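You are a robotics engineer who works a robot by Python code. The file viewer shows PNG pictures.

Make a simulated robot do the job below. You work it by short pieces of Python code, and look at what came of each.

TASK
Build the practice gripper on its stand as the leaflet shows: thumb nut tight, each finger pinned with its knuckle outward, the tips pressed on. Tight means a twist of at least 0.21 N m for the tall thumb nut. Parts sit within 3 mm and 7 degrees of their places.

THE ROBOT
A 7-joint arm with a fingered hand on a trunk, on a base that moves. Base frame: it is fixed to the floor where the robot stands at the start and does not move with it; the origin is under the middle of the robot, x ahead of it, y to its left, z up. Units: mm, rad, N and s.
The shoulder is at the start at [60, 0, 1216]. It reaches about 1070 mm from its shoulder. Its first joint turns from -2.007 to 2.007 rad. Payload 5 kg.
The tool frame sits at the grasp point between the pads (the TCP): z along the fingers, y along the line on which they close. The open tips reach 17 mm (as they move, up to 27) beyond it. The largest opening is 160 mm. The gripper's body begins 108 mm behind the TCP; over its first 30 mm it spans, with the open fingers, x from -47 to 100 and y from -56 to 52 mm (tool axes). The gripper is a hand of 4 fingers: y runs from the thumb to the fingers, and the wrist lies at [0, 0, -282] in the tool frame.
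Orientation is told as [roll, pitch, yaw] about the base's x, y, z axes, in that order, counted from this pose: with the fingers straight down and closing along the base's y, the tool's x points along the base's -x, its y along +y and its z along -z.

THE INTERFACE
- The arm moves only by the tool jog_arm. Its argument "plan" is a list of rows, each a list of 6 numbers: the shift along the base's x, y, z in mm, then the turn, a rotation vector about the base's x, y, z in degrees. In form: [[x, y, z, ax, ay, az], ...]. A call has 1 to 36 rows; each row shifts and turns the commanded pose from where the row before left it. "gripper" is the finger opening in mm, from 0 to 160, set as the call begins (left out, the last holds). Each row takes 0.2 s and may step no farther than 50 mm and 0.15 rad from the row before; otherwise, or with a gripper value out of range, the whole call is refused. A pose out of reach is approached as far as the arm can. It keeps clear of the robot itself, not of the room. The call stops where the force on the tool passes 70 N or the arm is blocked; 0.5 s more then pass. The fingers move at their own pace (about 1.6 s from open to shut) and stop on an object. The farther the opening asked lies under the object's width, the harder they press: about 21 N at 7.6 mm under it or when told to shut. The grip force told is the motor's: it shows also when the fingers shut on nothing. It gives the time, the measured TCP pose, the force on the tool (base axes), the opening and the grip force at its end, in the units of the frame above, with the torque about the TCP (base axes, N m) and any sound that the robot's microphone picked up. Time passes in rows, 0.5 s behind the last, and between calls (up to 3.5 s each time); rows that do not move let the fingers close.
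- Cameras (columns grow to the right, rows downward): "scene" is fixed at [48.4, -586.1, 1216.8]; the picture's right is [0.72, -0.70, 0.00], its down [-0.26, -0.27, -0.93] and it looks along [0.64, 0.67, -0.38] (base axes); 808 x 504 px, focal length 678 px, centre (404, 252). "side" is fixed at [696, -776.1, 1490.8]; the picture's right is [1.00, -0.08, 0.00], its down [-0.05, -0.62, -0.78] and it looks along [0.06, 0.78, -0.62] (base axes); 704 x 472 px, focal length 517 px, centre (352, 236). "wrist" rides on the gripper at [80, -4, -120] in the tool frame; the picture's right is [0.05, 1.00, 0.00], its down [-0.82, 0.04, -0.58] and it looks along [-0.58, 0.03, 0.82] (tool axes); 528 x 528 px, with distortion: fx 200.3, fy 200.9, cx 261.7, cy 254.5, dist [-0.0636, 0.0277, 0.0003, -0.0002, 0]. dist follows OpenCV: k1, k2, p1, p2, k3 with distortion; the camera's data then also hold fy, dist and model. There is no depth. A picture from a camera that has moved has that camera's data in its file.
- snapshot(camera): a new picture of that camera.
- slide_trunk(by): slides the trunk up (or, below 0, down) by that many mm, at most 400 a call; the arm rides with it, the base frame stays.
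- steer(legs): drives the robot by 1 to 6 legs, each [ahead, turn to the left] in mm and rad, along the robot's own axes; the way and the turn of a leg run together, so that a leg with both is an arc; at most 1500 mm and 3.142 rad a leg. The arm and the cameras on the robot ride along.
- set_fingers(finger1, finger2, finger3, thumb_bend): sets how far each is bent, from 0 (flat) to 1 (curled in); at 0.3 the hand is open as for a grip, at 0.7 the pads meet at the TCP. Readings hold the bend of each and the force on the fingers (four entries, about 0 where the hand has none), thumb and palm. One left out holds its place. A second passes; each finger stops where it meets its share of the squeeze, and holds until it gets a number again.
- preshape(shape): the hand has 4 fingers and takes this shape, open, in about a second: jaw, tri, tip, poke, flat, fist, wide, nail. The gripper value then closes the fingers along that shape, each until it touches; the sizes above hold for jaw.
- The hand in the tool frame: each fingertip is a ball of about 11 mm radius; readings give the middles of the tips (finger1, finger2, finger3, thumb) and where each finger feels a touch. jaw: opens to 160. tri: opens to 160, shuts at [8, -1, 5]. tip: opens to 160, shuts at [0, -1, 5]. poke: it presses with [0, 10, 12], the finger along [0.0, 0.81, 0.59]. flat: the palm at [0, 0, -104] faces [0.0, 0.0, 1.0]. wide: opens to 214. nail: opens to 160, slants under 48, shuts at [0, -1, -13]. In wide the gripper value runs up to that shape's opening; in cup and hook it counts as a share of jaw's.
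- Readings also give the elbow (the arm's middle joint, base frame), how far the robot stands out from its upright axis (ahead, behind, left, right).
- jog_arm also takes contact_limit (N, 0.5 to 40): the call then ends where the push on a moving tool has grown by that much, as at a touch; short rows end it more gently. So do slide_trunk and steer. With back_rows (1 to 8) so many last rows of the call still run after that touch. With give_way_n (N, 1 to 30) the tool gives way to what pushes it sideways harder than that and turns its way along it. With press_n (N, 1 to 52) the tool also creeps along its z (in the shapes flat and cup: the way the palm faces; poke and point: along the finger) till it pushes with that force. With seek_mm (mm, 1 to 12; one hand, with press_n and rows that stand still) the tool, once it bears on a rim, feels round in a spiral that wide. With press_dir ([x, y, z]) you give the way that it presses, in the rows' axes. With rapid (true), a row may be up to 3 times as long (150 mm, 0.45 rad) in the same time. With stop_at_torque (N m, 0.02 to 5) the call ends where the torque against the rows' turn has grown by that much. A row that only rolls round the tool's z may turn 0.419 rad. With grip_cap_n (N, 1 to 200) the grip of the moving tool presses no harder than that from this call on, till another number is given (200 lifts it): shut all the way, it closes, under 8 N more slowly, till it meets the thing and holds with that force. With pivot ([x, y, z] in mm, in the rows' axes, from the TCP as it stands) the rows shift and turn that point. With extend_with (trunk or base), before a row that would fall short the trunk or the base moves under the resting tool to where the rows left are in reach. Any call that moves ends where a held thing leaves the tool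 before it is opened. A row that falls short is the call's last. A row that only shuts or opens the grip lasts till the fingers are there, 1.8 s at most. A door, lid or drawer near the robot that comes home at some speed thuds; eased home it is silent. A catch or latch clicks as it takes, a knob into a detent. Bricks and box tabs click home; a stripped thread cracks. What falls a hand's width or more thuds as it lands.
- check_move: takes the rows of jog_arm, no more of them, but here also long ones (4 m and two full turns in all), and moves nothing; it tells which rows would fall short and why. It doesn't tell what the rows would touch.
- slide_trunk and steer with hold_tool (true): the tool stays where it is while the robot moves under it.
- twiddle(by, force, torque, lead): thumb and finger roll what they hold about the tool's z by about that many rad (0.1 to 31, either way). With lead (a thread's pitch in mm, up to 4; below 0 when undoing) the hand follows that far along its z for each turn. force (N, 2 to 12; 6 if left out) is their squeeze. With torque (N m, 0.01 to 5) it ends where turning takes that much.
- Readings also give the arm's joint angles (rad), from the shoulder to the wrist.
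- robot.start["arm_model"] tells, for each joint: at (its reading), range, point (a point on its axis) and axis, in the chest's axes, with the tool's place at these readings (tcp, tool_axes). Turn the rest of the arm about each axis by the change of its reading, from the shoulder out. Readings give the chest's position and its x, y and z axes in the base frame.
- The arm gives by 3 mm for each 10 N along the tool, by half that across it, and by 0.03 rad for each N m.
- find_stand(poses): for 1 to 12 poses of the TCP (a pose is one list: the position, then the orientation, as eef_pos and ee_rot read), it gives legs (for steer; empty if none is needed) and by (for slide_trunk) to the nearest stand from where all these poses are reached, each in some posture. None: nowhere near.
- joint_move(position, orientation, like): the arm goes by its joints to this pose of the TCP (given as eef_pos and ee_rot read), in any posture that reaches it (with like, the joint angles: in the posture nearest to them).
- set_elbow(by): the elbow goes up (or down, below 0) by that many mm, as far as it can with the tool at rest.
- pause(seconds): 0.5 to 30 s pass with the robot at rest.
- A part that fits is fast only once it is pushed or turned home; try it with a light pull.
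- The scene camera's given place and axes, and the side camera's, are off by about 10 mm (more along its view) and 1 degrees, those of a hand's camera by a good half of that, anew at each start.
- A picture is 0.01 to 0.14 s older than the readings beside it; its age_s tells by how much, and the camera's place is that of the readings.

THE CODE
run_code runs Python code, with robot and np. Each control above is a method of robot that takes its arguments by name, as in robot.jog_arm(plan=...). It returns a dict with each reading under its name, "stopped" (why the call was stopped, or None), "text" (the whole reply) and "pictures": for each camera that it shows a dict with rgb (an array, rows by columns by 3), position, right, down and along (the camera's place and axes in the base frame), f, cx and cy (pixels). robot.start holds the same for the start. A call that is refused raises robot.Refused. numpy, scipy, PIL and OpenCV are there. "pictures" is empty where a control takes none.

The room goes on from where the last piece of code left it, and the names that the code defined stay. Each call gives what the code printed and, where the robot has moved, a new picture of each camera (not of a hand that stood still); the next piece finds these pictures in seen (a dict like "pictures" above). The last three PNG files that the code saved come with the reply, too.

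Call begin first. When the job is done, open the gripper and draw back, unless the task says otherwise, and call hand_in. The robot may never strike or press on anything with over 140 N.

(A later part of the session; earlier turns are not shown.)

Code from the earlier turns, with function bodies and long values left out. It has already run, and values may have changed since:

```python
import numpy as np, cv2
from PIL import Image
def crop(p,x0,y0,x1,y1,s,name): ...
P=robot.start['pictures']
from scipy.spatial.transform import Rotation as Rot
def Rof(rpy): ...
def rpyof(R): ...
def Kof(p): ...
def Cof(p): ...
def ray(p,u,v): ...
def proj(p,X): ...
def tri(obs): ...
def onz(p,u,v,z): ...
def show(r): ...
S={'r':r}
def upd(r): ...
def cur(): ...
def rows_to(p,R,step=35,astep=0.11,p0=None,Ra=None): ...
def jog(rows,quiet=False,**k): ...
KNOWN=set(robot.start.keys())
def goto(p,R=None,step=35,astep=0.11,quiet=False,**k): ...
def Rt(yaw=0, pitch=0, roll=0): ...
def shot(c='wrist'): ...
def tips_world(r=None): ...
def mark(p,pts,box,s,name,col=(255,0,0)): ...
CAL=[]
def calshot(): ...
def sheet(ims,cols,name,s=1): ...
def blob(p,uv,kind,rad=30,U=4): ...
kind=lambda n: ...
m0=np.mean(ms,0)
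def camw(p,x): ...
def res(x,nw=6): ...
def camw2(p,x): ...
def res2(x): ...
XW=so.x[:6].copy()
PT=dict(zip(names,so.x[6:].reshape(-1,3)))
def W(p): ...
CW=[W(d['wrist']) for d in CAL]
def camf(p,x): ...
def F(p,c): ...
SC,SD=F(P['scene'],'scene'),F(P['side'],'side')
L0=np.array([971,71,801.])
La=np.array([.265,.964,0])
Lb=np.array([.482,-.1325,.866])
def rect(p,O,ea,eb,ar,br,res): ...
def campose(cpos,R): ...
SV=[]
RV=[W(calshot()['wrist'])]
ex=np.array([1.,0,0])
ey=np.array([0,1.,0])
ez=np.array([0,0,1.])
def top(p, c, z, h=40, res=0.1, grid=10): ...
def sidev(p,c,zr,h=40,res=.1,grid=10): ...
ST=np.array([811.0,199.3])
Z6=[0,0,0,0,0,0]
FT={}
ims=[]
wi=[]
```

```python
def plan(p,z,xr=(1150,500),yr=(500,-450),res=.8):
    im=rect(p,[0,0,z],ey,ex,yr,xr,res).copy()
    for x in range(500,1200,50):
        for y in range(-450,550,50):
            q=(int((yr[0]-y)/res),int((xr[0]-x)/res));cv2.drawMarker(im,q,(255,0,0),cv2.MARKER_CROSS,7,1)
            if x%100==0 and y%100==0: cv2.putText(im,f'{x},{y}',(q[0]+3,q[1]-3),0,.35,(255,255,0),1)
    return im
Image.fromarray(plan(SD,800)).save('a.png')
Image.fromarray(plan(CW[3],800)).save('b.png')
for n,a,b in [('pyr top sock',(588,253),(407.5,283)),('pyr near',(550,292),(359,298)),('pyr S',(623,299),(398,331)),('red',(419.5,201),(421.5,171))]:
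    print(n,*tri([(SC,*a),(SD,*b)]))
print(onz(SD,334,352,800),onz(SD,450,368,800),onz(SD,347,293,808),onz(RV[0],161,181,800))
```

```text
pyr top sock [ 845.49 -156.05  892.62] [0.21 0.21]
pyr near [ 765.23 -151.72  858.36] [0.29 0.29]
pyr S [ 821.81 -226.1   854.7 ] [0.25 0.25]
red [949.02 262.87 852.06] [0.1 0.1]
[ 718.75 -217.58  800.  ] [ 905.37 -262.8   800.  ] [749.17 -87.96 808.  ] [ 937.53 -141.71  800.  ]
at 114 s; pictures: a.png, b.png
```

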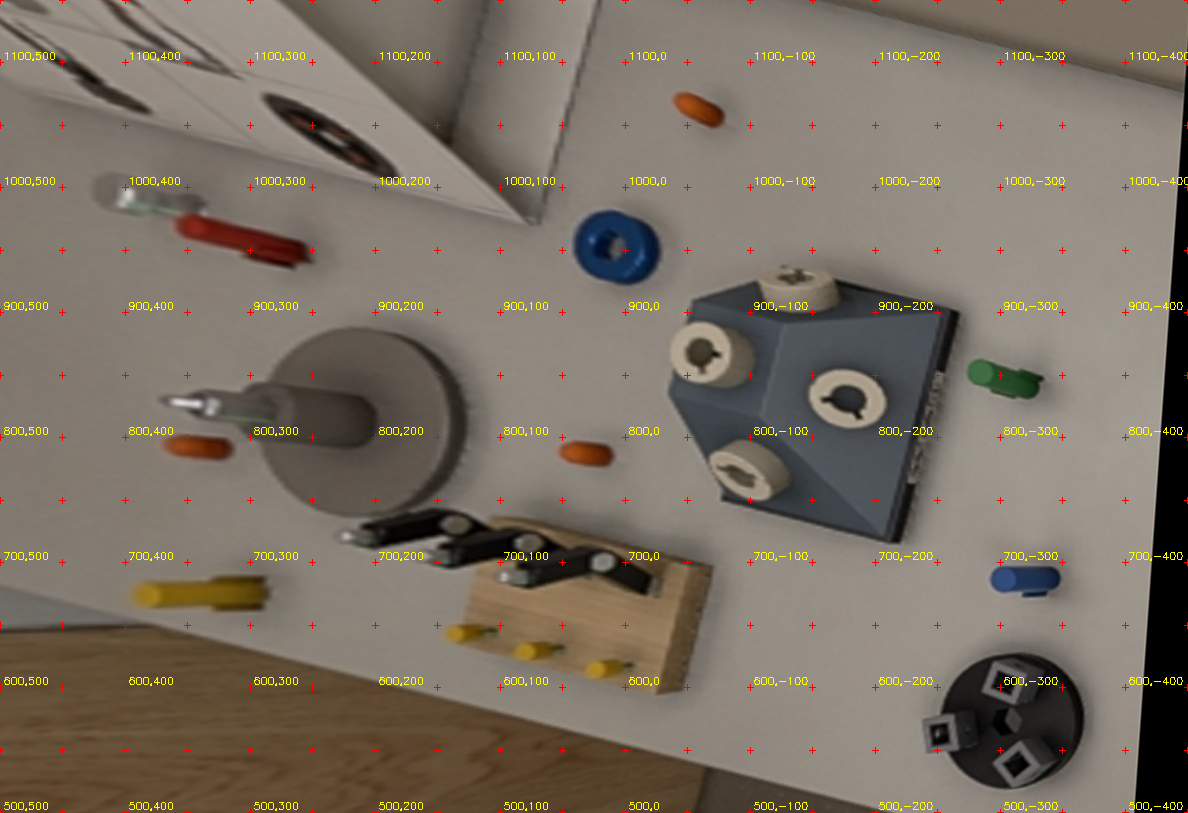

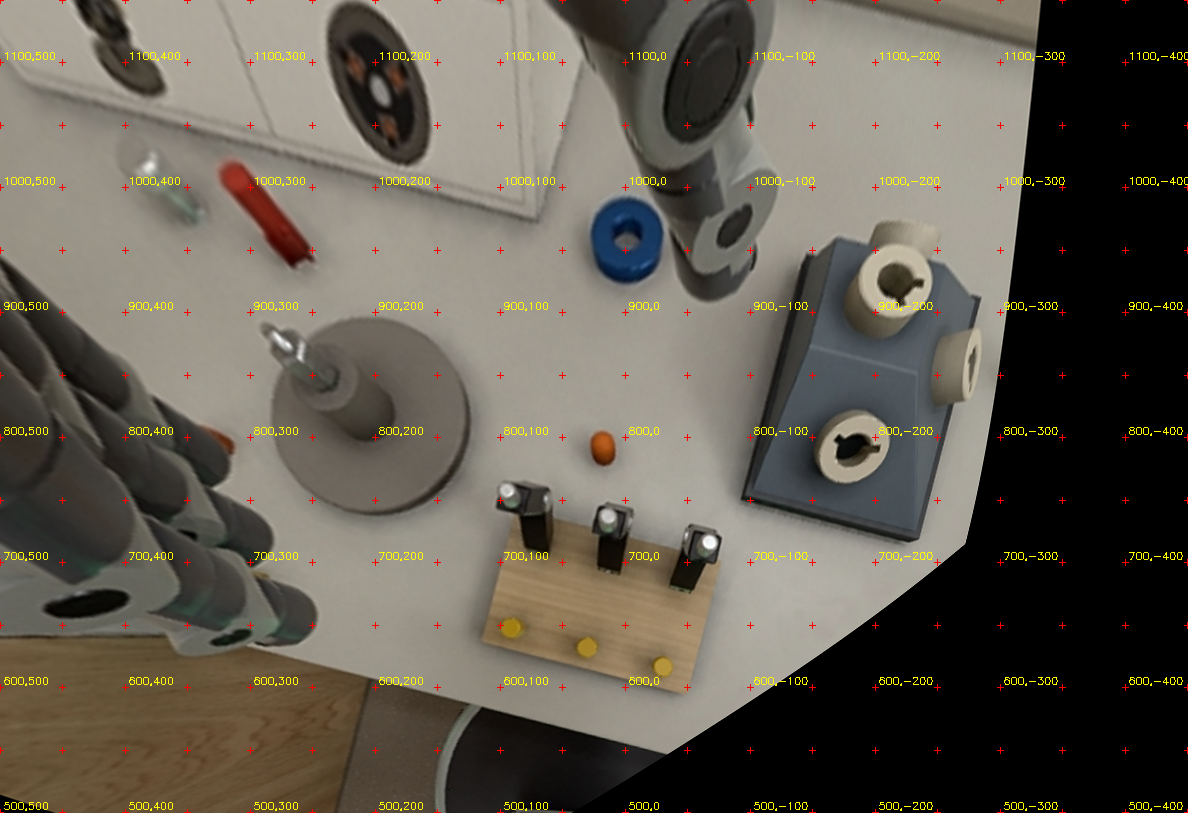

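```python
from scipy.spatial import cKDTree
def cylpts(c,r,z0,z1,d=3):
    a=np.linspace(0,2*np.pi,max(8,int(2*np.pi*r/d)),endpoint=False);o=[]
    for z in np.arange(z0,z1+.1,d): o.append(np.c_[c[0]+r*np.cos(a),c[1]+r*np.sin(a),a*0+z])
    for rr in np.arange(0,r+.1,d): o.append(np.c_[c[0]+rr*np.cos(a),c[1]+rr*np.sin(a),a*0+z1])
    return np.vstack(o)
def quad(a,b,c,d,s=5):
    a,b,c,d=map(lambda v:np.array(v,float),(a,b,c,d));n=int(max(np.linalg.norm(b-a),np.linalg.norm(c-d))/s)+2;m=int(np.linalg.norm(d-a)/s)+2
    u,v=np.meshgrid(np.linspace(0,1,n),np.linspace(0,1,m));u=u.reshape(-1,1);v=v.reshape(-1,1)
    return (1-v)*((1-u)*a+u*b)+v*((1-u)*d+u*c)
def seg(a,b,r,d=3):
    a,b=np.array(a,float),np.array(b,float);u=(b-a)/np.linalg.norm(b-a);e=np.cross(u,[.3,.5,.8]);e/=np.linalg.norm(e);f=np.cross(u,e)
    return np.array([a+t*(b-a)+r*(np.cos(q)*e+np.sin(q)*f) for t in np.linspace(0,1,int(np.linalg.norm(b-a)/d)+2) for q in np.linspace(0,6.28,14)])
OB={}
OB['leaflet']=np.vstack([quad(L0,L0+428*La,L0+428*La+303*Lb,L0+303*Lb),quad(L0,L0+428*La,L0+428*La+[165,-45,0],L0+[165,-45,0])])
pb=np.array([[719,-218,808],[905,-263,808],[938,-141,808],[749,-90,808.]]);ptp=np.array([[795,-178,880],[870,-197,880],[884,-140,880],[808,-120,880.]])
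OB['pyr']=np.vstack([quad(pb[i],pb[(i+1)%4],ptp[(i+1)%4],ptp[i]) for i in range(4)]+[quad(*ptp),cylpts((845,-156),23,870,894),cylpts((765,-152),26,830,876),cylpts((822,-226),26,830,874),cylpts((905,-190),26,830,874)])
for n,c in dict(red=(949,263),yellow=(678,296),blue=(689,-338),green=(840,-322.5)).items(): OB[n]=np.vstack([cylpts(c,10,800,855),cylpts(c,16,800,824)])
OB['nut']=cylpts((984,351),14,800,840)
for n in 'ABC': OB['tip'+n]=cylpts(PT[n],9,800,823)
OB['stand']=np.vstack([cylpts(ST,75,800,813),cylpts(ST,22,813,858),cylpts(ST,12,858,887),cylpts(ST,4,887,901)])
OB['rack']=quad([598,-46,816],[699,-70,816],[740,90,816],[640,114,816])
ud=np.array([.966,-.259,0])
FP={1:np.array([719.5,64.2]),2:np.array([705.4,10.5]),3:np.array([691.4,-44.2])}
for i in FP:
    b=np.r_[FP[i],820];k=b+ud*20+[0,0,43];t=b+[0,0,82]
    OB[f'f{i}']=np.vstack([seg(b,k,10),seg(k,t,10),cylpts(FP[i],5,900,913)])
    OB[f'p{i}']=cylpts(PT[f'p{i}'],7,816,843)
OB['palm']=cylpts((573,-305),54,800,835)
OB['wall']=quad([1080,-450,800],[1350,560,800],[1350,560,1400],[1080,-450,1400],15)
def handsph(shape='tip',g=30):
    h=g/2;o=[]
    def chain(ps,x):
        for (y0,z0,r0),(y1,z1,r1) in zip(ps[:-1],ps[1:]):
            for t in np.linspace(0,1,7): o.append([x,y0+t*(y1-y0),z0+t*(z1-z0),r0+t*(r1-r0)])
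    chain([(-h-12.5,4,12.5),(-h-28,-17,15),(-66-h*.35,-53,17),(-45,-110,17)],0)
    act=[(h+10.5,6,11),(h+26,-14,13),(47+h*.45,-55,13),(38,-110,13)];ext=[(124,-14,12),(105,-30,13),(77,-60,13),(38,-110,13)]
    chain(act,0);chain(act if shape in('jaw','tri') else ext,30);chain(act if shape=='jaw' else ext,-30)
    for x in(-15,15):
        for y in(-25,25): o.append([x,y,-138,38])
    o+= [[96,-6,-132,24],[70,-4,-140,16],[-60,0,-145,22]]
    for z in(-180,-210,-240): o.append([0,0,z,38])
    o+=[[0,0,-275,60],[0,0,-310,60]]
    return np.array(o)
TREES={}
def clear(p,R,shape='tip',g=30,skip=(),n=3):
    H=handsph(shape,g);X=np.array(p)+H[:,:3]@R.T;out=[]
    for k,v in OB.items():
        if k in skip: continue
        if k not in TREES or TREES[k][0] is not v: TREES[k]=(v,cKDTree(v))
        d=TREES[k][1].query(X)[0]-H[:,3];i=d.argmin();out.append((round(float(d[i]),1),k,tuple(int(q) for q in H[i,:3])))
    if 'table' not in skip:
        d=X[:,2]-H[:,3]-800;i=d.argmin();out.append((round(float(d[i]),1),'table',tuple(int(q) for q in H[i,:3])))
    return sorted(out)[:n]
HS={'shape':'jaw','g':80}
def pathclear(p,R,skip=(),shape=None,g=None):
    p0,Ra=cur();R=Ra if R is None else R;rv=Rot.from_matrix(R@Ra.T).as_rotvec()
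    n=int(max(2,np.linalg.norm(np.array(p)-p0)/10,np.linalg.norm(rv)/.06))
    return min(clear(p0+t*(np.array(p)-p0),Rot.from_rotvec(t*rv).as_matrix()@Ra,shape or S['r']['shape'],g if g is not None else S['r']['width'],skip,1)[0] for t in np.linspace(0,1,n+1)[1:])
def safe(p,R=None,skip=(),m=6,**k):
    c=pathclear(p,R,skip,g=k.get('gripper'))
    if c[0]<m: raise Exception(f'clearance {c}')
    k.setdefault('quiet',True)
    r=goto(p,R,**k)
    if r['stopped']: raise Exception('stopped '+str(r['stopped']))
    return r
def fine(p,R=None,tol=.45,n=4,**k):
    if R is None: R=cur()[1]
    for i in range(n):
        p0,Ra=cur();e=np.array(p)-p0;a=np.linalg.norm(Rot.from_matrix(R@Ra.T).as_rotvec())
        if np.linalg.norm(e)<tol and a<.004: break
        r=jog(rows_to(p,R,step=10,astep=.05)+[Z6],quiet=True,**k)
        if r['stopped']: print('STOPPED',r['stopped']);break
    print('fine err',np.array(p)-cur()[0],np.degrees(Rot.from_matrix(R@cur()[1].T).as_rotvec()),i)
RG=np.array([950.2,-0.3])
for yaw in(-105,75,-15): print(yaw,clear([*RG,819],Rt(yaw),'jaw',85))
safe([850,-20,1000],Rt(-105),gripper=85)
safe([*RG,880],Rt(-105))
fine([*RG,850],Rt(-105))
p=W(calshot()['wrist']);sheet([top(p,RG,812,50,.12)],1,'a.png');show(S['r'])
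```

```text
-105 [(2.0, 'table', (0, 53, 6)), (31.0, 'leaflet', (30, 56, -73)), (33.1, 'tipC', (-30, 68, -14))]
75 [(2.0, 'table', (0, 53, 6)), (42.1, 'tipC', (0, -70, -17)), (44.4, 'leaflet', (-15, -25, -138))]
-15 [(-6.3, 'leaflet', (-30, 67, -27)), (2.0, 'table', (0, 53, 6)), (52.5, 'pyr', (0, -80, -53))]
fine err [-1.2  0.  -0.2] [ 0.03  0.11 -0.21] 3
stopped=None | clock=123.9 | eef_pos=[951.3, -0.2, 850.2] | ee_rot=[0.002, 0.0, -1.829] | force=[-0.9, 0.0, 0.0] | moment=[0.02, -0.01, 0.02] | width=84.8 | finger_force=0.1
at 124 s; pictures: scene, wrist, side, a.png
```

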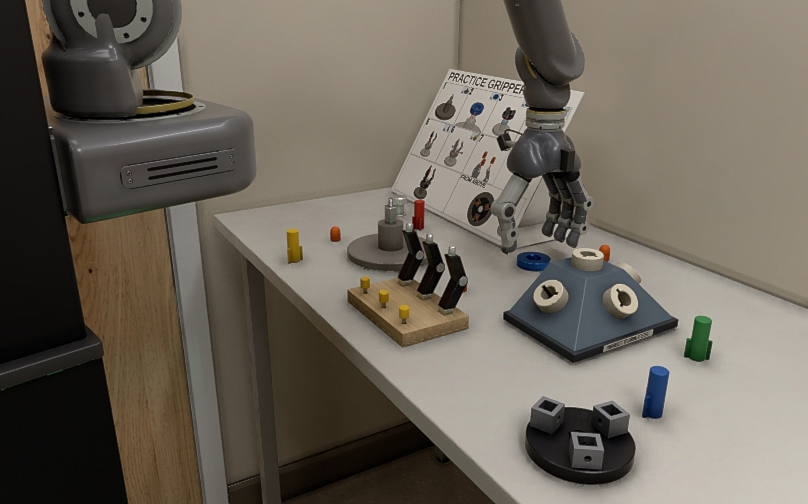

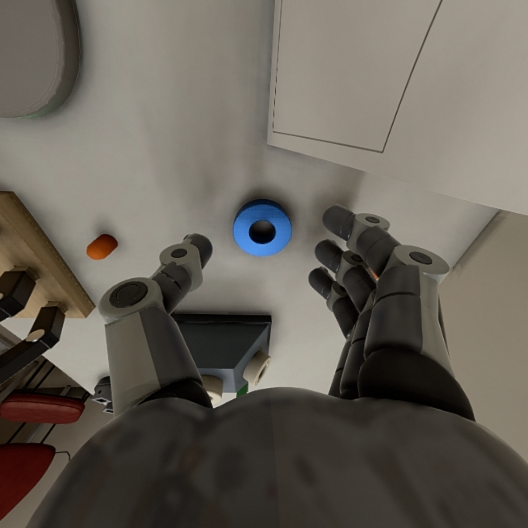

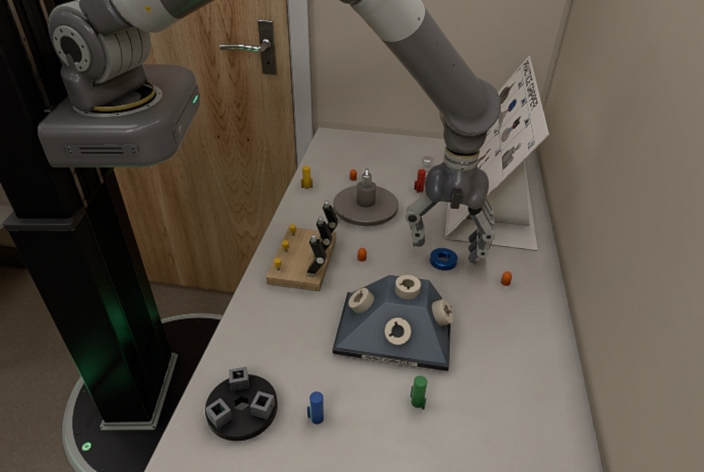

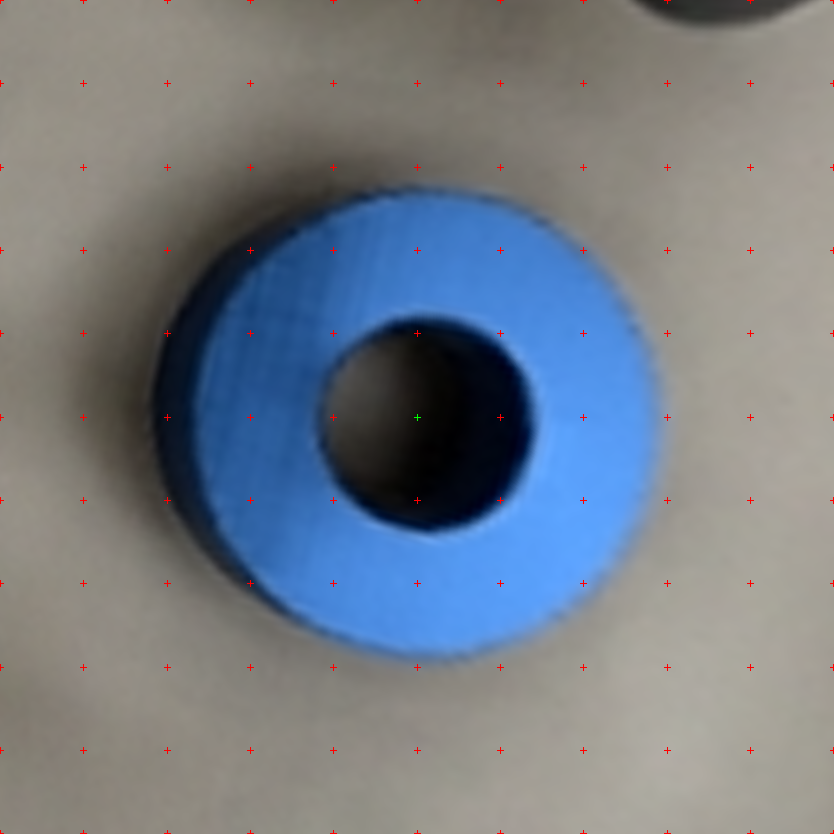

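```python
def mv(dx=0,dy=0,dz=0,n=1,hold=1,rot=(0,0,0),**k):
    return jog([[dx/n,dy/n,dz/n,*(np.array(rot)/n)]]*n+[Z6]*hold,**k)
for d in [(0,0,0),(0,0,0),(-1,0,0),(-1,0,0),(-1,0,0),(-1,0,0),(0,0,0),(1,0,0),(1,0,0),(1,0,0),(1,0,0),(0,1,0),(0,1,0),(0,-1,0),(0,-1,0),(0,0,-1),(0,0,-1),(0,0,1),(0,0,1)]:
    r=mv(*d,quiet=True);print(d,r['eef_pos'],r['ee_rot'],robot.snapshot(camera='wrist')['pictures']['wrist']['position'],blob(shot(),(262,228),'b',45))
```

```text
(0, 0, 0) [951.3, -0.2, 850.2] [0.002, 0.0, -1.829] [969.2  79.6 972. ] [261.71 228.36]
(0, 0, 0) [951.3, -0.2, 850.2] [0.002, 0.0, -1.829] [969.2  79.6 972. ] [261.73 228.36]
(-1, 0, 0) [950.9, -0.6, 851.7] [0.002, 0.0, -1.829] [967.4  77.5 970.4] [262.22 227.1 ]
(-1, 0, 0) [949.7, 0.2, 851.0] [0.002, 0.0, -1.829] [965.2  78.6 972.3] [263.53 227.01]
(-1, 0, 0) [949.0, -0.1, 850.8] [0.002, 0.0, -1.829] [965.3  79.1 972.4] [264.43 227.59]
(-1, 0, 0) [946.8, 0.3, 851.8] [0.002, 0.0, -1.829] [964.   79.6 971.8] [265.78 227.75]
(0, 0, 0) [946.8, 0.2, 851.7] [0.002, 0.0, -1.829] [964.   79.6 971.7] [266.09 227.5 ]
(1, 0, 0) [949.4, 0.5, 850.0] [0.002, 0.0, -1.827] [965.9  77.6 972.5] [264.91 227.76]
(1, 0, 0) [949.4, 0.5, 850.2] [0.002, 0.0, -1.827] [965.9  77.6 972.7] [264.58 228.03]
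(1, 0, 0) [950.4, 0.5, 851.5] [0.002, 0.0, -1.827] [968.2  79.1 970.7] [262.74 228.94]
(1, 0, 0) [952.4, 0.6, 850.5] [0.002, 0.0, -1.829] [968.   78.8 970.3] [261.58 228.9 ]
(0, 1, 0) [952.3, 0.7, 850.5] [0.002, 0.0, -1.829] [967.9  78.9 970.3] [261.71 228.86]
(0, 1, 0) [952.2, 3.2, 849.4] [0.002, 0.0, -1.829] [969.3  79.6 971.7] [262.18 229.9 ]
(0, -1, 0) [952.0, 0.3, 849.5] [0.002, 0.0, -1.827] [968.3  79.7 971.3] [262.44 229.73]
(0, -1, 0) [952.2, 1.0, 850.8] [0.002, 0.0, -1.829] [968.2  79.5 970.7] [261.43 229.01]
(0, 0, -1) [951.9, 0.8, 850.5] [0.002, 0.0, -1.829] [967.8  79.3 970.4] [261.77 228.67]
(0, 0, -1) [952.4, 0.8, 847.7] [0.002, 0.0, -1.829] [968.   78.3 968.7] [261.79 229.43]
(0, 0, 1) [951.4, 0.6, 848.1] [0.002, 0.0, -1.829] [967.7  77.6 970.6] [261.45 229.1 ]
(0, 0, 1) [953.5, -0.6, 849.7] [0.002, 0.0, -1.829] [971.2  77.6 971. ] [260.6  228.27]
at 134 s; pictures: scene, wrist, side
```

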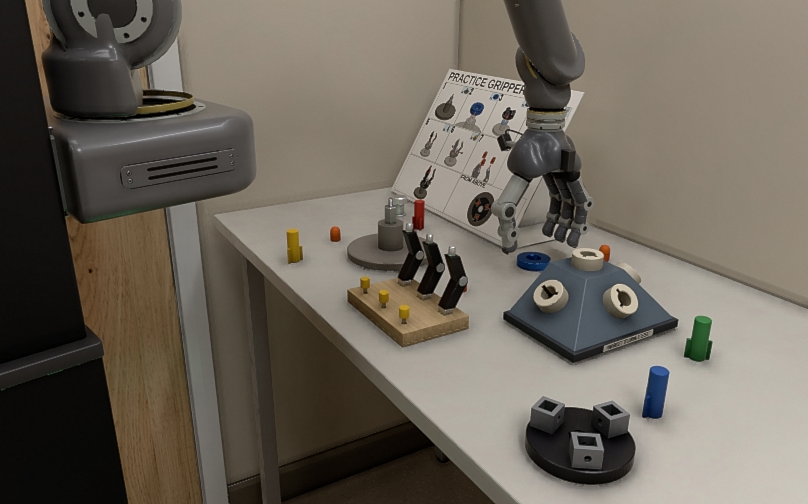

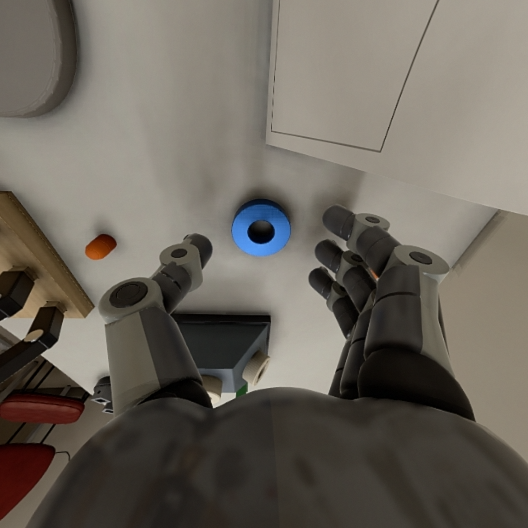

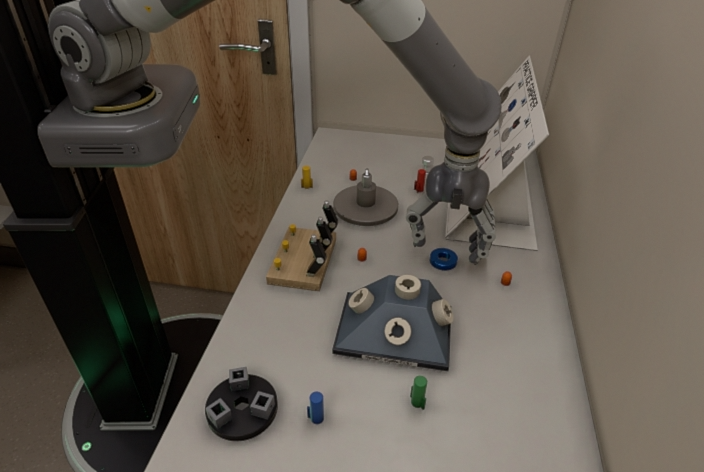

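```python
S['p']=np.array([952.2,0.5,850.3]);S['var']=.2
def upd(r,delta=None):
    old=np.array(S['r']['eef_pos']);S['r']=r;z=np.array(r['eef_pos'],float)
    if delta is None: delta=np.zeros(3); 
    if isinstance(delta,str): S['p']=z;S['var']=.5;return r
    pred=S['p']+delta;d=np.linalg.norm(delta)
    if np.linalg.norm(z-pred)>3.2: S['p']=z;S['var']=.5;return r
    v=S['var']+(0 if d<.01 else .06+(.002*d)**2)
    if d<.01 and np.linalg.norm(z-old)<.5: return r
    K=v/(v+.55);S['p']=pred+K*(z-pred);S['var']=v*(1-K);return r
def cur(): return S['p'].copy(),Rof(S['r']['ee_rot'])
def jog(rows,quiet=False,**k):
    r=robot.jog_arm(plan=[list(map(float,x)) for x in rows],**k)
    special=r['stopped'] or any(q in k for q in('press_n','give_way_n','pivot','seek_mm'))
    upd(r,'reset' if special else np.array(rows,float)[:,:3].sum(0))
    if not quiet: show(r)
    extra=[l for l in r['text'].split('\n') if l.split(':')[0] not in KNOWN and not l.startswith('at ')]
    if extra: print('   >>',extra)
    return r
def show(r=None):
    r=r or S['r']
    print(('STOP: '+str(r['stopped'])+' ' if r.get('stopped') else '')+f"est={S['p'].round(1)} pos={r['eef_pos']} rpy={np.degrees(r['ee_rot']).round(1)} F={r.get('mean force',r['force'])} M={r['moment']} w={r['width']} ff={r['finger_force']}")
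def fine(p,R=None,**k):
    if R is None: R=cur()[1]
    r=jog(rows_to(p,R,step=10,astep=.05)+[Z6],quiet=True,**k)
    if r['stopped']: print('STOPPED',r['stopped'])
    e=np.array(p)-cur()[0]
    if np.linalg.norm(e)>.6 and not r['stopped']: r=jog(rows_to(p,R,step=10,astep=.05)+[Z6],quiet=True,**k)
    return r
RG=np.array([949.8,-0.6]);Ry=Rt(-105)
c=np.r_[RG,0]+Ry@[0,1,0]
fine([c[0],c[1],826],Ry,gripper=74);show()
r=mv(dz=-14,n=14,hold=0,contact_limit=3);print(r['text'])
```

```text
est=[950.9  -0.8 826. ] pos=[951.2, -0.7, 825.9] rpy=[   0.     0.1 -105.3] F=[0.8, -1.0, -0.3] M=[0.02, 0.01, -0.01] w=73.8 ff=0.1
STOP: stopped in row 10: the force on the tool changed by as much as was asked; the commanded pose now lies on the row's line, as far along as the tool got est=[950.5  -1.9 818.6] pos=[950.5, -1.9, 818.6] rpy=[   0.1   -0.1 -105.3] F=[-0.3, -0.9, 0.7] M=[-0.05, -0.05, -0.02] w=73.7 ff=0.1
   >> ['touch: [-, [0.8, 48.7, 19.2], [-28.5, 47.9, 18.8], -]', "stopped in row 10: the force on the tool changed by as much as was asked; the commanded pose now lies on the row's line, as far along as the tool got"]
clock: 137.2
eef_pos: [950.5, -1.9, 818.6]
ee_rot: [0.002, -0.001, -1.838]
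force: [-0.3, -0.9, 0.7]
moment: [-0.05, -0.05, -0.02]
width: 73.7
finger_force: 0.1
shape: jaw
bend: [0.51, 0.52, 0.52, 0.52]
finger forces: [0.0, 0.8, 0.7, 0.0, 0.0, 0.0]
fingertips: [[29.5, 47.5, 5.6], [-0.2, 47.1, 6.0], [-29.6, 46.7, 6.4], [0.4, -49.7, 4.3]]
touch: [-, [0.8, 48.7, 19.2], [-28.5, 47.9, 18.8], -]
joint angles: [0.422, 1.031, 0.401, 1.539, -0.768, 0.801, 0.248]
elbow: [675.6, -33.7, 1382.6]
joints allow a turn about the tool's z of: [4.189, -3.316]
trunk travel left (down, up): [-824.0, 166.0]
robot x, y, heading: [294.3, 117.7, -0.052]
stands out: [752.0, 302.0, 345.0, 345.0]
chest position: [297.3, 118.0, 1215.1]
chest axes: [[0.9986, -0.0532, 0.0], [0.0532, 0.9986, 0.0], [0.0, 0.0, 1.0]]
stopped in row 10: the force on the tool changed by as much as was asked; the commanded pose now lies on the row's line, as far along as the tool got
at 137 s; pictures: scene, wrist, side
```

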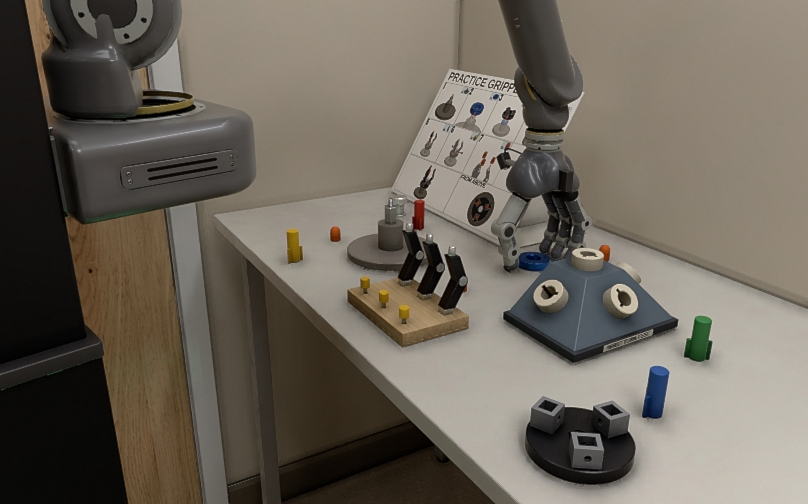

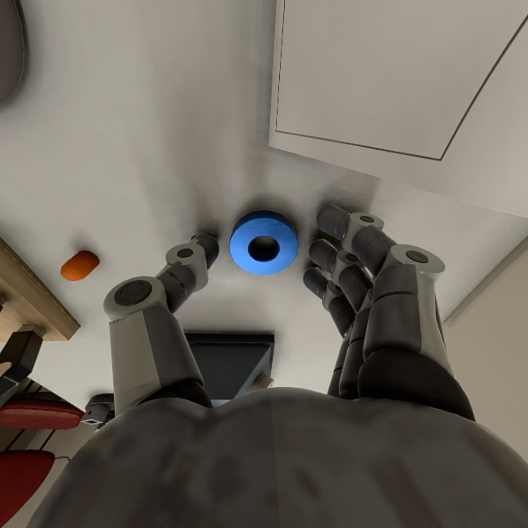

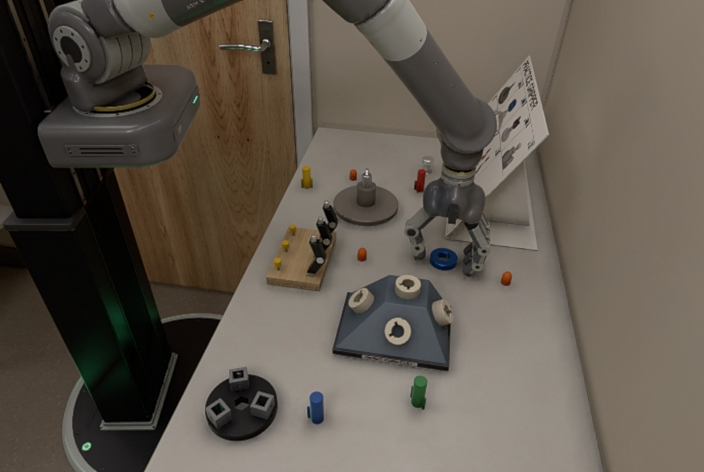

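```python
KNOWN.add('touch')
def fing(r=None):
    r=r or S['r'];print('   tips',r['fingertips'],'ff',r['finger forces'],'touch',r.get('touch'))
r=jog([Z6]*6,gripper=0,grip_cap_n=10);fing()
r=jog([Z6]*4);fing()
r=mv(dz=16,n=4);fing()
p=W(calshot()['wrist']);sheet([top(p,cur()[0],cur()[0][2]-6.6,50,.12)],1,'a.png')
crop(CAL[-1]['scene'],480,200,620,300,7,'b.png')
```

```text
est=[950.5  -1.9 818.6] pos=[950.6, -1.9, 818.9] rpy=[   0.1   -0.1 -105.3] F=[0.23, -0.09, 1.37] M=[-0.05, -0.08, 0.02] w=39.4 ff=9.8
   tips [[29.6, 23.4, 7.5], [-0.1, 36.0, 6.7], [-29.9, 17.0, 7.0], [0.5, -38.3, 5.3]] ff [0.6, 1.3, 2.4, 0.1, 2.0, 0.1] touch [[24.5, 18.8, 8.6], [1.0, 31.6, 12.7], [-25.6, 13.7, 13.1], [0.3, -27.1, 4.9]]
est=[950.5  -1.9 818.6] pos=[950.6, -1.8, 818.7] rpy=[   0.1    0.1 -105.3] F=[-0.06, 0.2, 1.02] M=[-0.01, -0.06, 0.0] w=39.0 ff=10.1
   tips [[29.7, 21.2, 6.2], [-0.3, 35.8, 5.7], [-29.8, 17.7, 5.8], [-0.2, -37.4, 3.8]] ff [3.0, 4.4, 2.9, 0.0, 8.6, 0.0] touch [[23.2, 16.9, 5.2], [0.6, 29.0, 9.3], [-23.2, 13.0, 5.7], [0.4, -27.4, 4.1]]
est=[950.1  -1.7 834.3] pos=[949.7, -1.6, 834.0] rpy=[   0.     0.1 -105.3] F=[-0.2, -0.2, -0.6] M=[0.0, 0.0, 0.02] w=39.0 ff=9.4
   tips [[29.7, 21.2, 6.2], [-0.3, 35.8, 5.7], [-29.8, 17.7, 5.8], [-0.2, -37.4, 3.8]] ff [2.9, 3.5, 3.0, 0.0, 8.5, 0.0] touch [[23.8, 17.4, 6.6], [-0.4, 27.3, 6.4], [-23.5, 12.8, 6.0], [0.0, -27.4, 4.2]]
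at 143 s; pictures: scene, wrist, side, a.png, b.png
```

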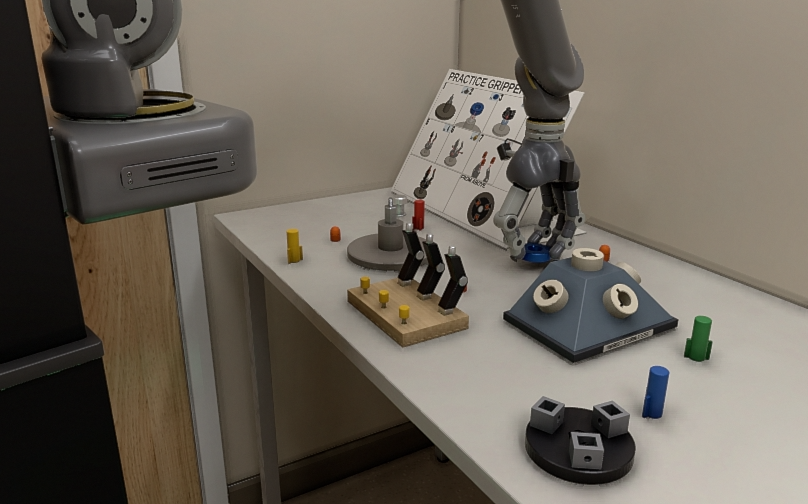

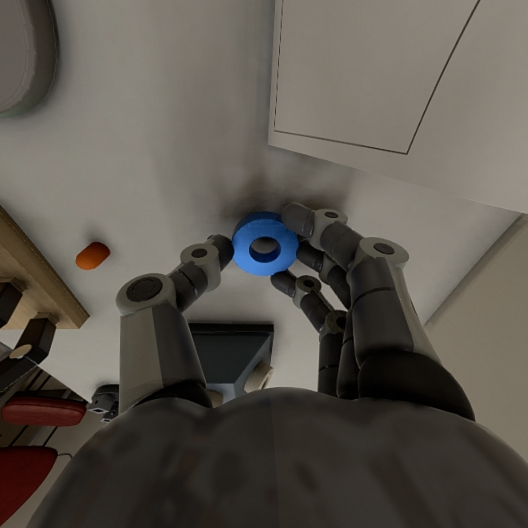

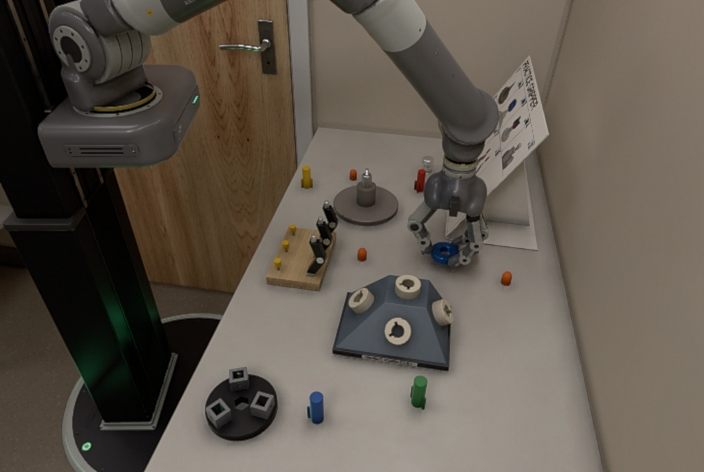

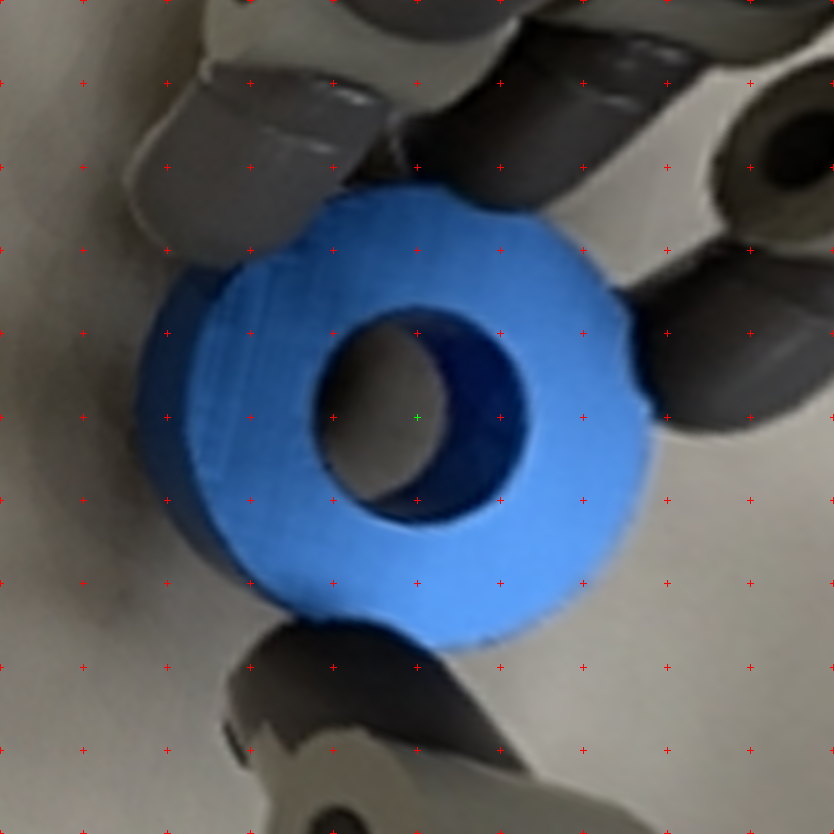

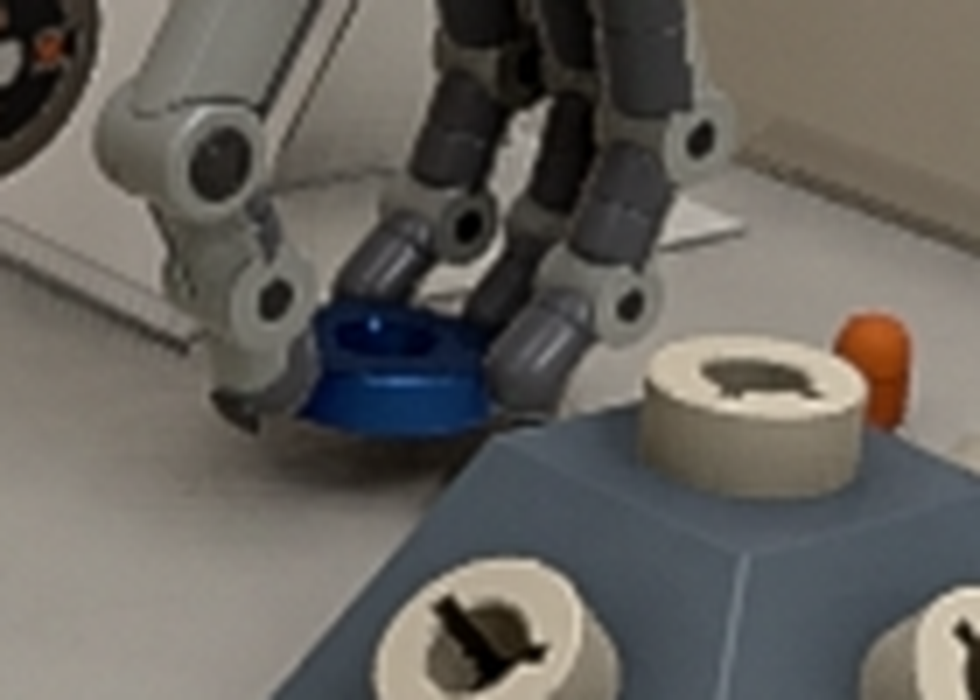

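```python
safe([945,0,960],Ry,g=None) if False else None
goto([945,0,965],Ry,step=20,quiet=True)
off=Ry@[1,-.3,0]
safe([ST[0]-off[0],ST[1]-off[1],965],Ry,step=25)
fine([ST[0]-off[0],ST[1]-off[1],915],Ry);show();fing()
p=W(calshot()['wrist']);z=cur()[0][2]
sheet([top(p,ST,z-4.6,35,.1),top(p,ST,858,35,.1)],2,'a.png')
sheet([sidev(F(CAL[-1][c],c),ST,(840,930),45,.14) for c in ['scene','side']],2,'b.png')
```

```text
>> ['heard: thud', 'stopped in row 7: the held thing left the tool; the commanded pose is now the measured one']
STOPPED stopped in row 7: the held thing left the tool; the commanded pose is now the measured one
est=[811.1 198.6 915.6] pos=[811.2, 199.3, 916.7] rpy=[   0.4    0.1 -105.4] F=[-0.8, -0.4, 8.6] M=[0.04, 0.04, -0.02] w=0.1 ff=5.4
   tips [[30.0, 2.3, 4.7], [-1.0, 8.1, 7.1], [-29.4, 1.9, 5.0], [0.0, -8.3, 2.0]] ff [0.1, 5.8, 0.0, 0.0, 9.0, 0.0] touch [None, [0.7, 2.3, 9.3], None, [-0.2, -2.9, 11.1]]
at 151 s; pictures: scene, wrist, side, a.png, b.png
```

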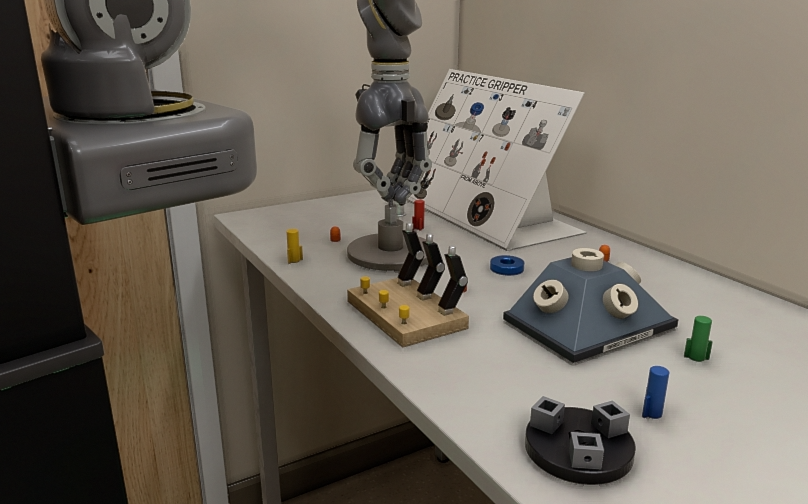

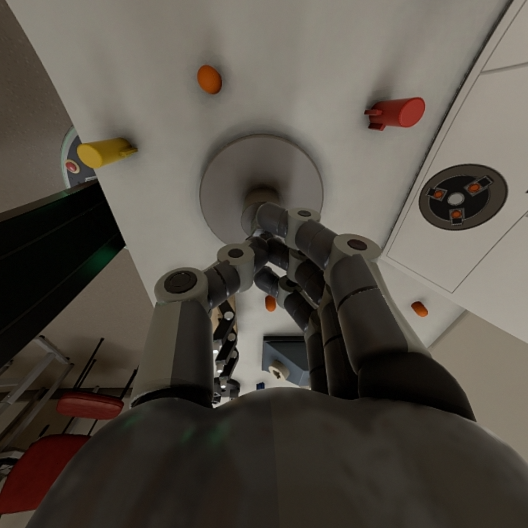

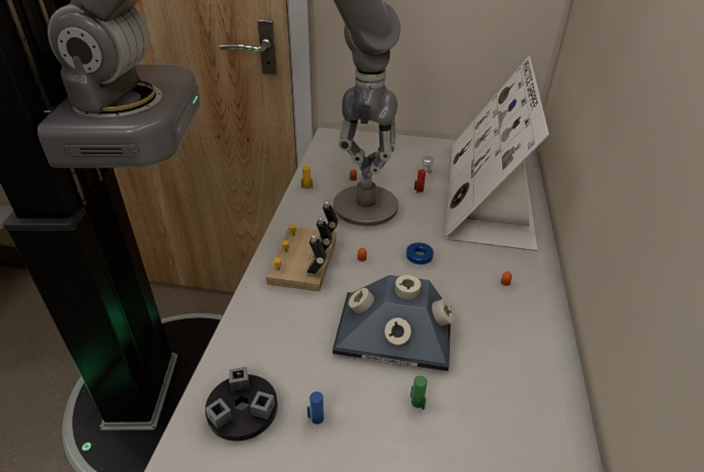

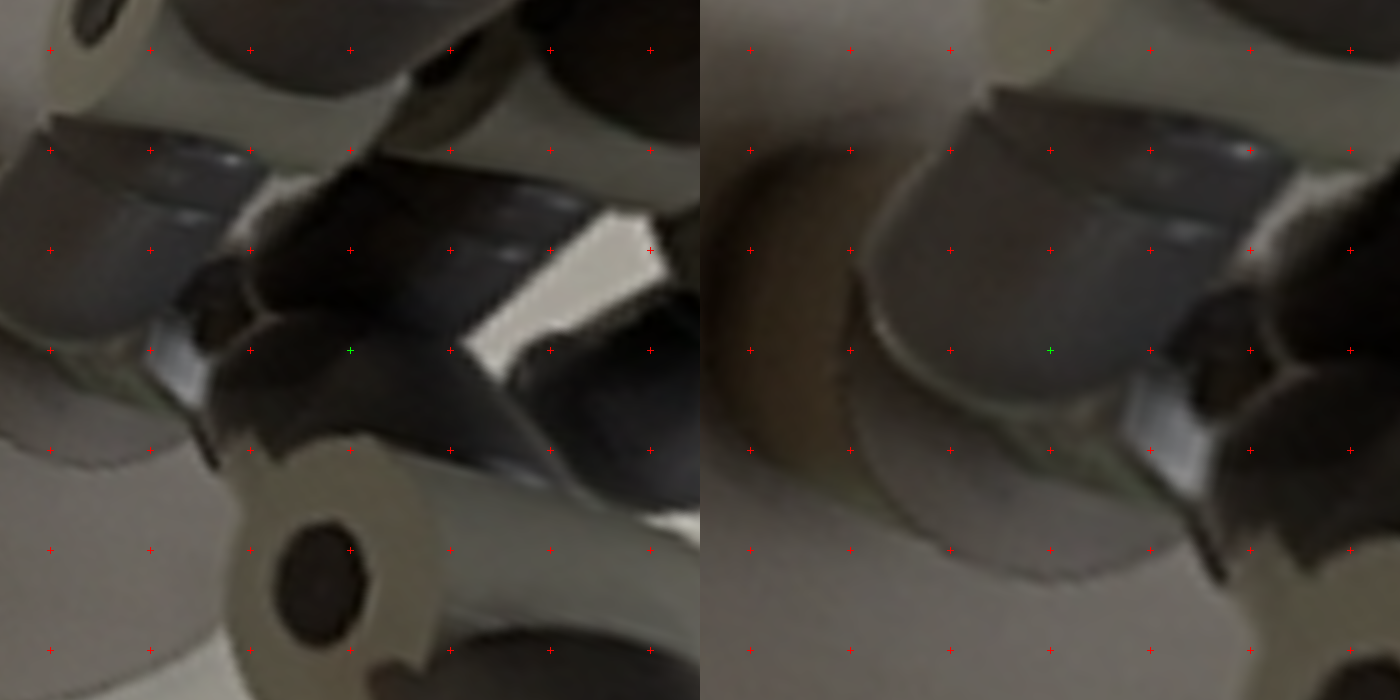

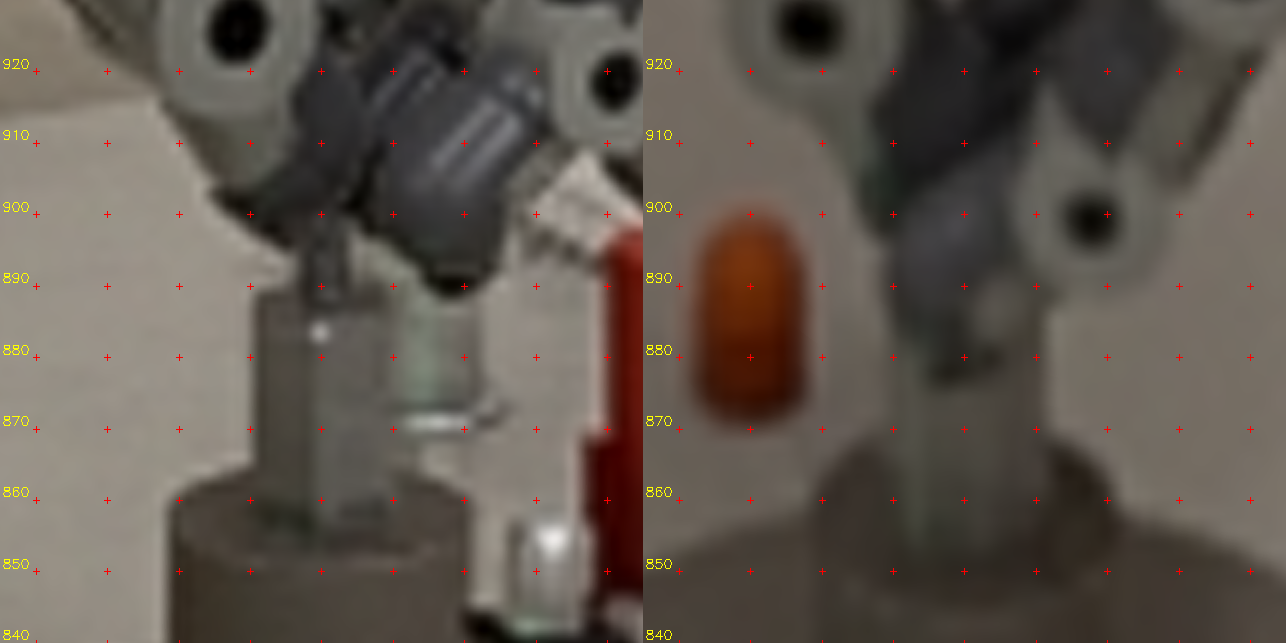

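```python
class Halt(Exception): pass
def goto(p,R=None,step=35,astep=0.11,quiet=True,**k):
    rows=rows_to(p,R,step,astep)
    while rows:
        r=jog(rows[:36],quiet=quiet,**k); rows=rows[36:]
        if r['stopped']: raise Halt(r['stopped'])
    return r
mv(dz=50,n=4)
safe([850,60,980],Rt(-15),gripper=55)
safe([900,10,900],Rt(-15))
p=W(calshot()['wrist'])
RG=onz(SD,*blob(CAL[-1]['side'],(420,253),'b',25),807)[:2];print(RG)
sheet([top(p,RG,814,35,.1),sidev(SC|{'rgb':P['scene']['rgb']},(950,0),(770,840),35,.1,5)[:700,:700]],2,'a.png')
safe([800,-50,1050],Rt(0))
safe([330,-330,1120],Rt(42))
sc_=F(shot('scene'),'scene');p0,Ra=cur()
def toolview(p,x=0,yr=(70,-70),zr=(-40,30),res=.1):
    p0,Ra=cur();im=rect(p,p0+Ra[:,0]*x,Ra[:,1],Ra[:,2],yr,zr,res).copy()
    for y in range(-70,71,10):
        for z in range(-40,41,10): cv2.drawMarker(im,(int((yr[0]-y)/res),int((z-zr[0])/res)),(255,0,0) if (y,z)!=(0,0) else (0,255,0),cv2.MARKER_CROSS,7,1)
    for t in S['r']['fingertips']:
        if abs(t[0]-x)<5: cv2.circle(im,(int((yr[0]-t[1])/res),int((t[2]-zr[0])/res)),int(11/res),(0,255,255),1)
    return im
upd(robot.preshape(shape='tip'));jog([Z6]*2,gripper=52,quiet=True)
safe([300,-350,1200],Rt(43))
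a=toolview(F(shot('scene'),'scene'));fing()
Image.fromarray(a).save('b.png')
```

```text
est=[812.6 197.5 962.2] pos=[812.6, 197.5, 962.2] rpy=[   0.3   -0.1 -105.4] F=[0.5, -0.3, 0.0] M=[0.02, 0.0, 0.0] w=0.1 ff=10.2
[904.17  18.75]
   >> ['out of reach, approached as far as the arm can: row 9 (row 9: joint 1, 6 at its end (1 is at the shoulder); short by 34.0 mm and 0.052 rad)']
   >> ['out of reach, approached as far as the arm can: row 1 (row 1: joint 1, 6 at its end (1 is at the shoulder); short by 31.0 mm and 0.035 rad)']
   tips [[29.4, 124.9, -15.0], [-0.1, 36.2, 6.3], [-30.4, 125.3, -14.9], [-0.8, -39.5, 3.6]] ff [0.0, 0.0, 0.1, 0.0, 0.0, 0.0] touch None
at 170 s; pictures: scene, wrist, side, a.png, b.png
```

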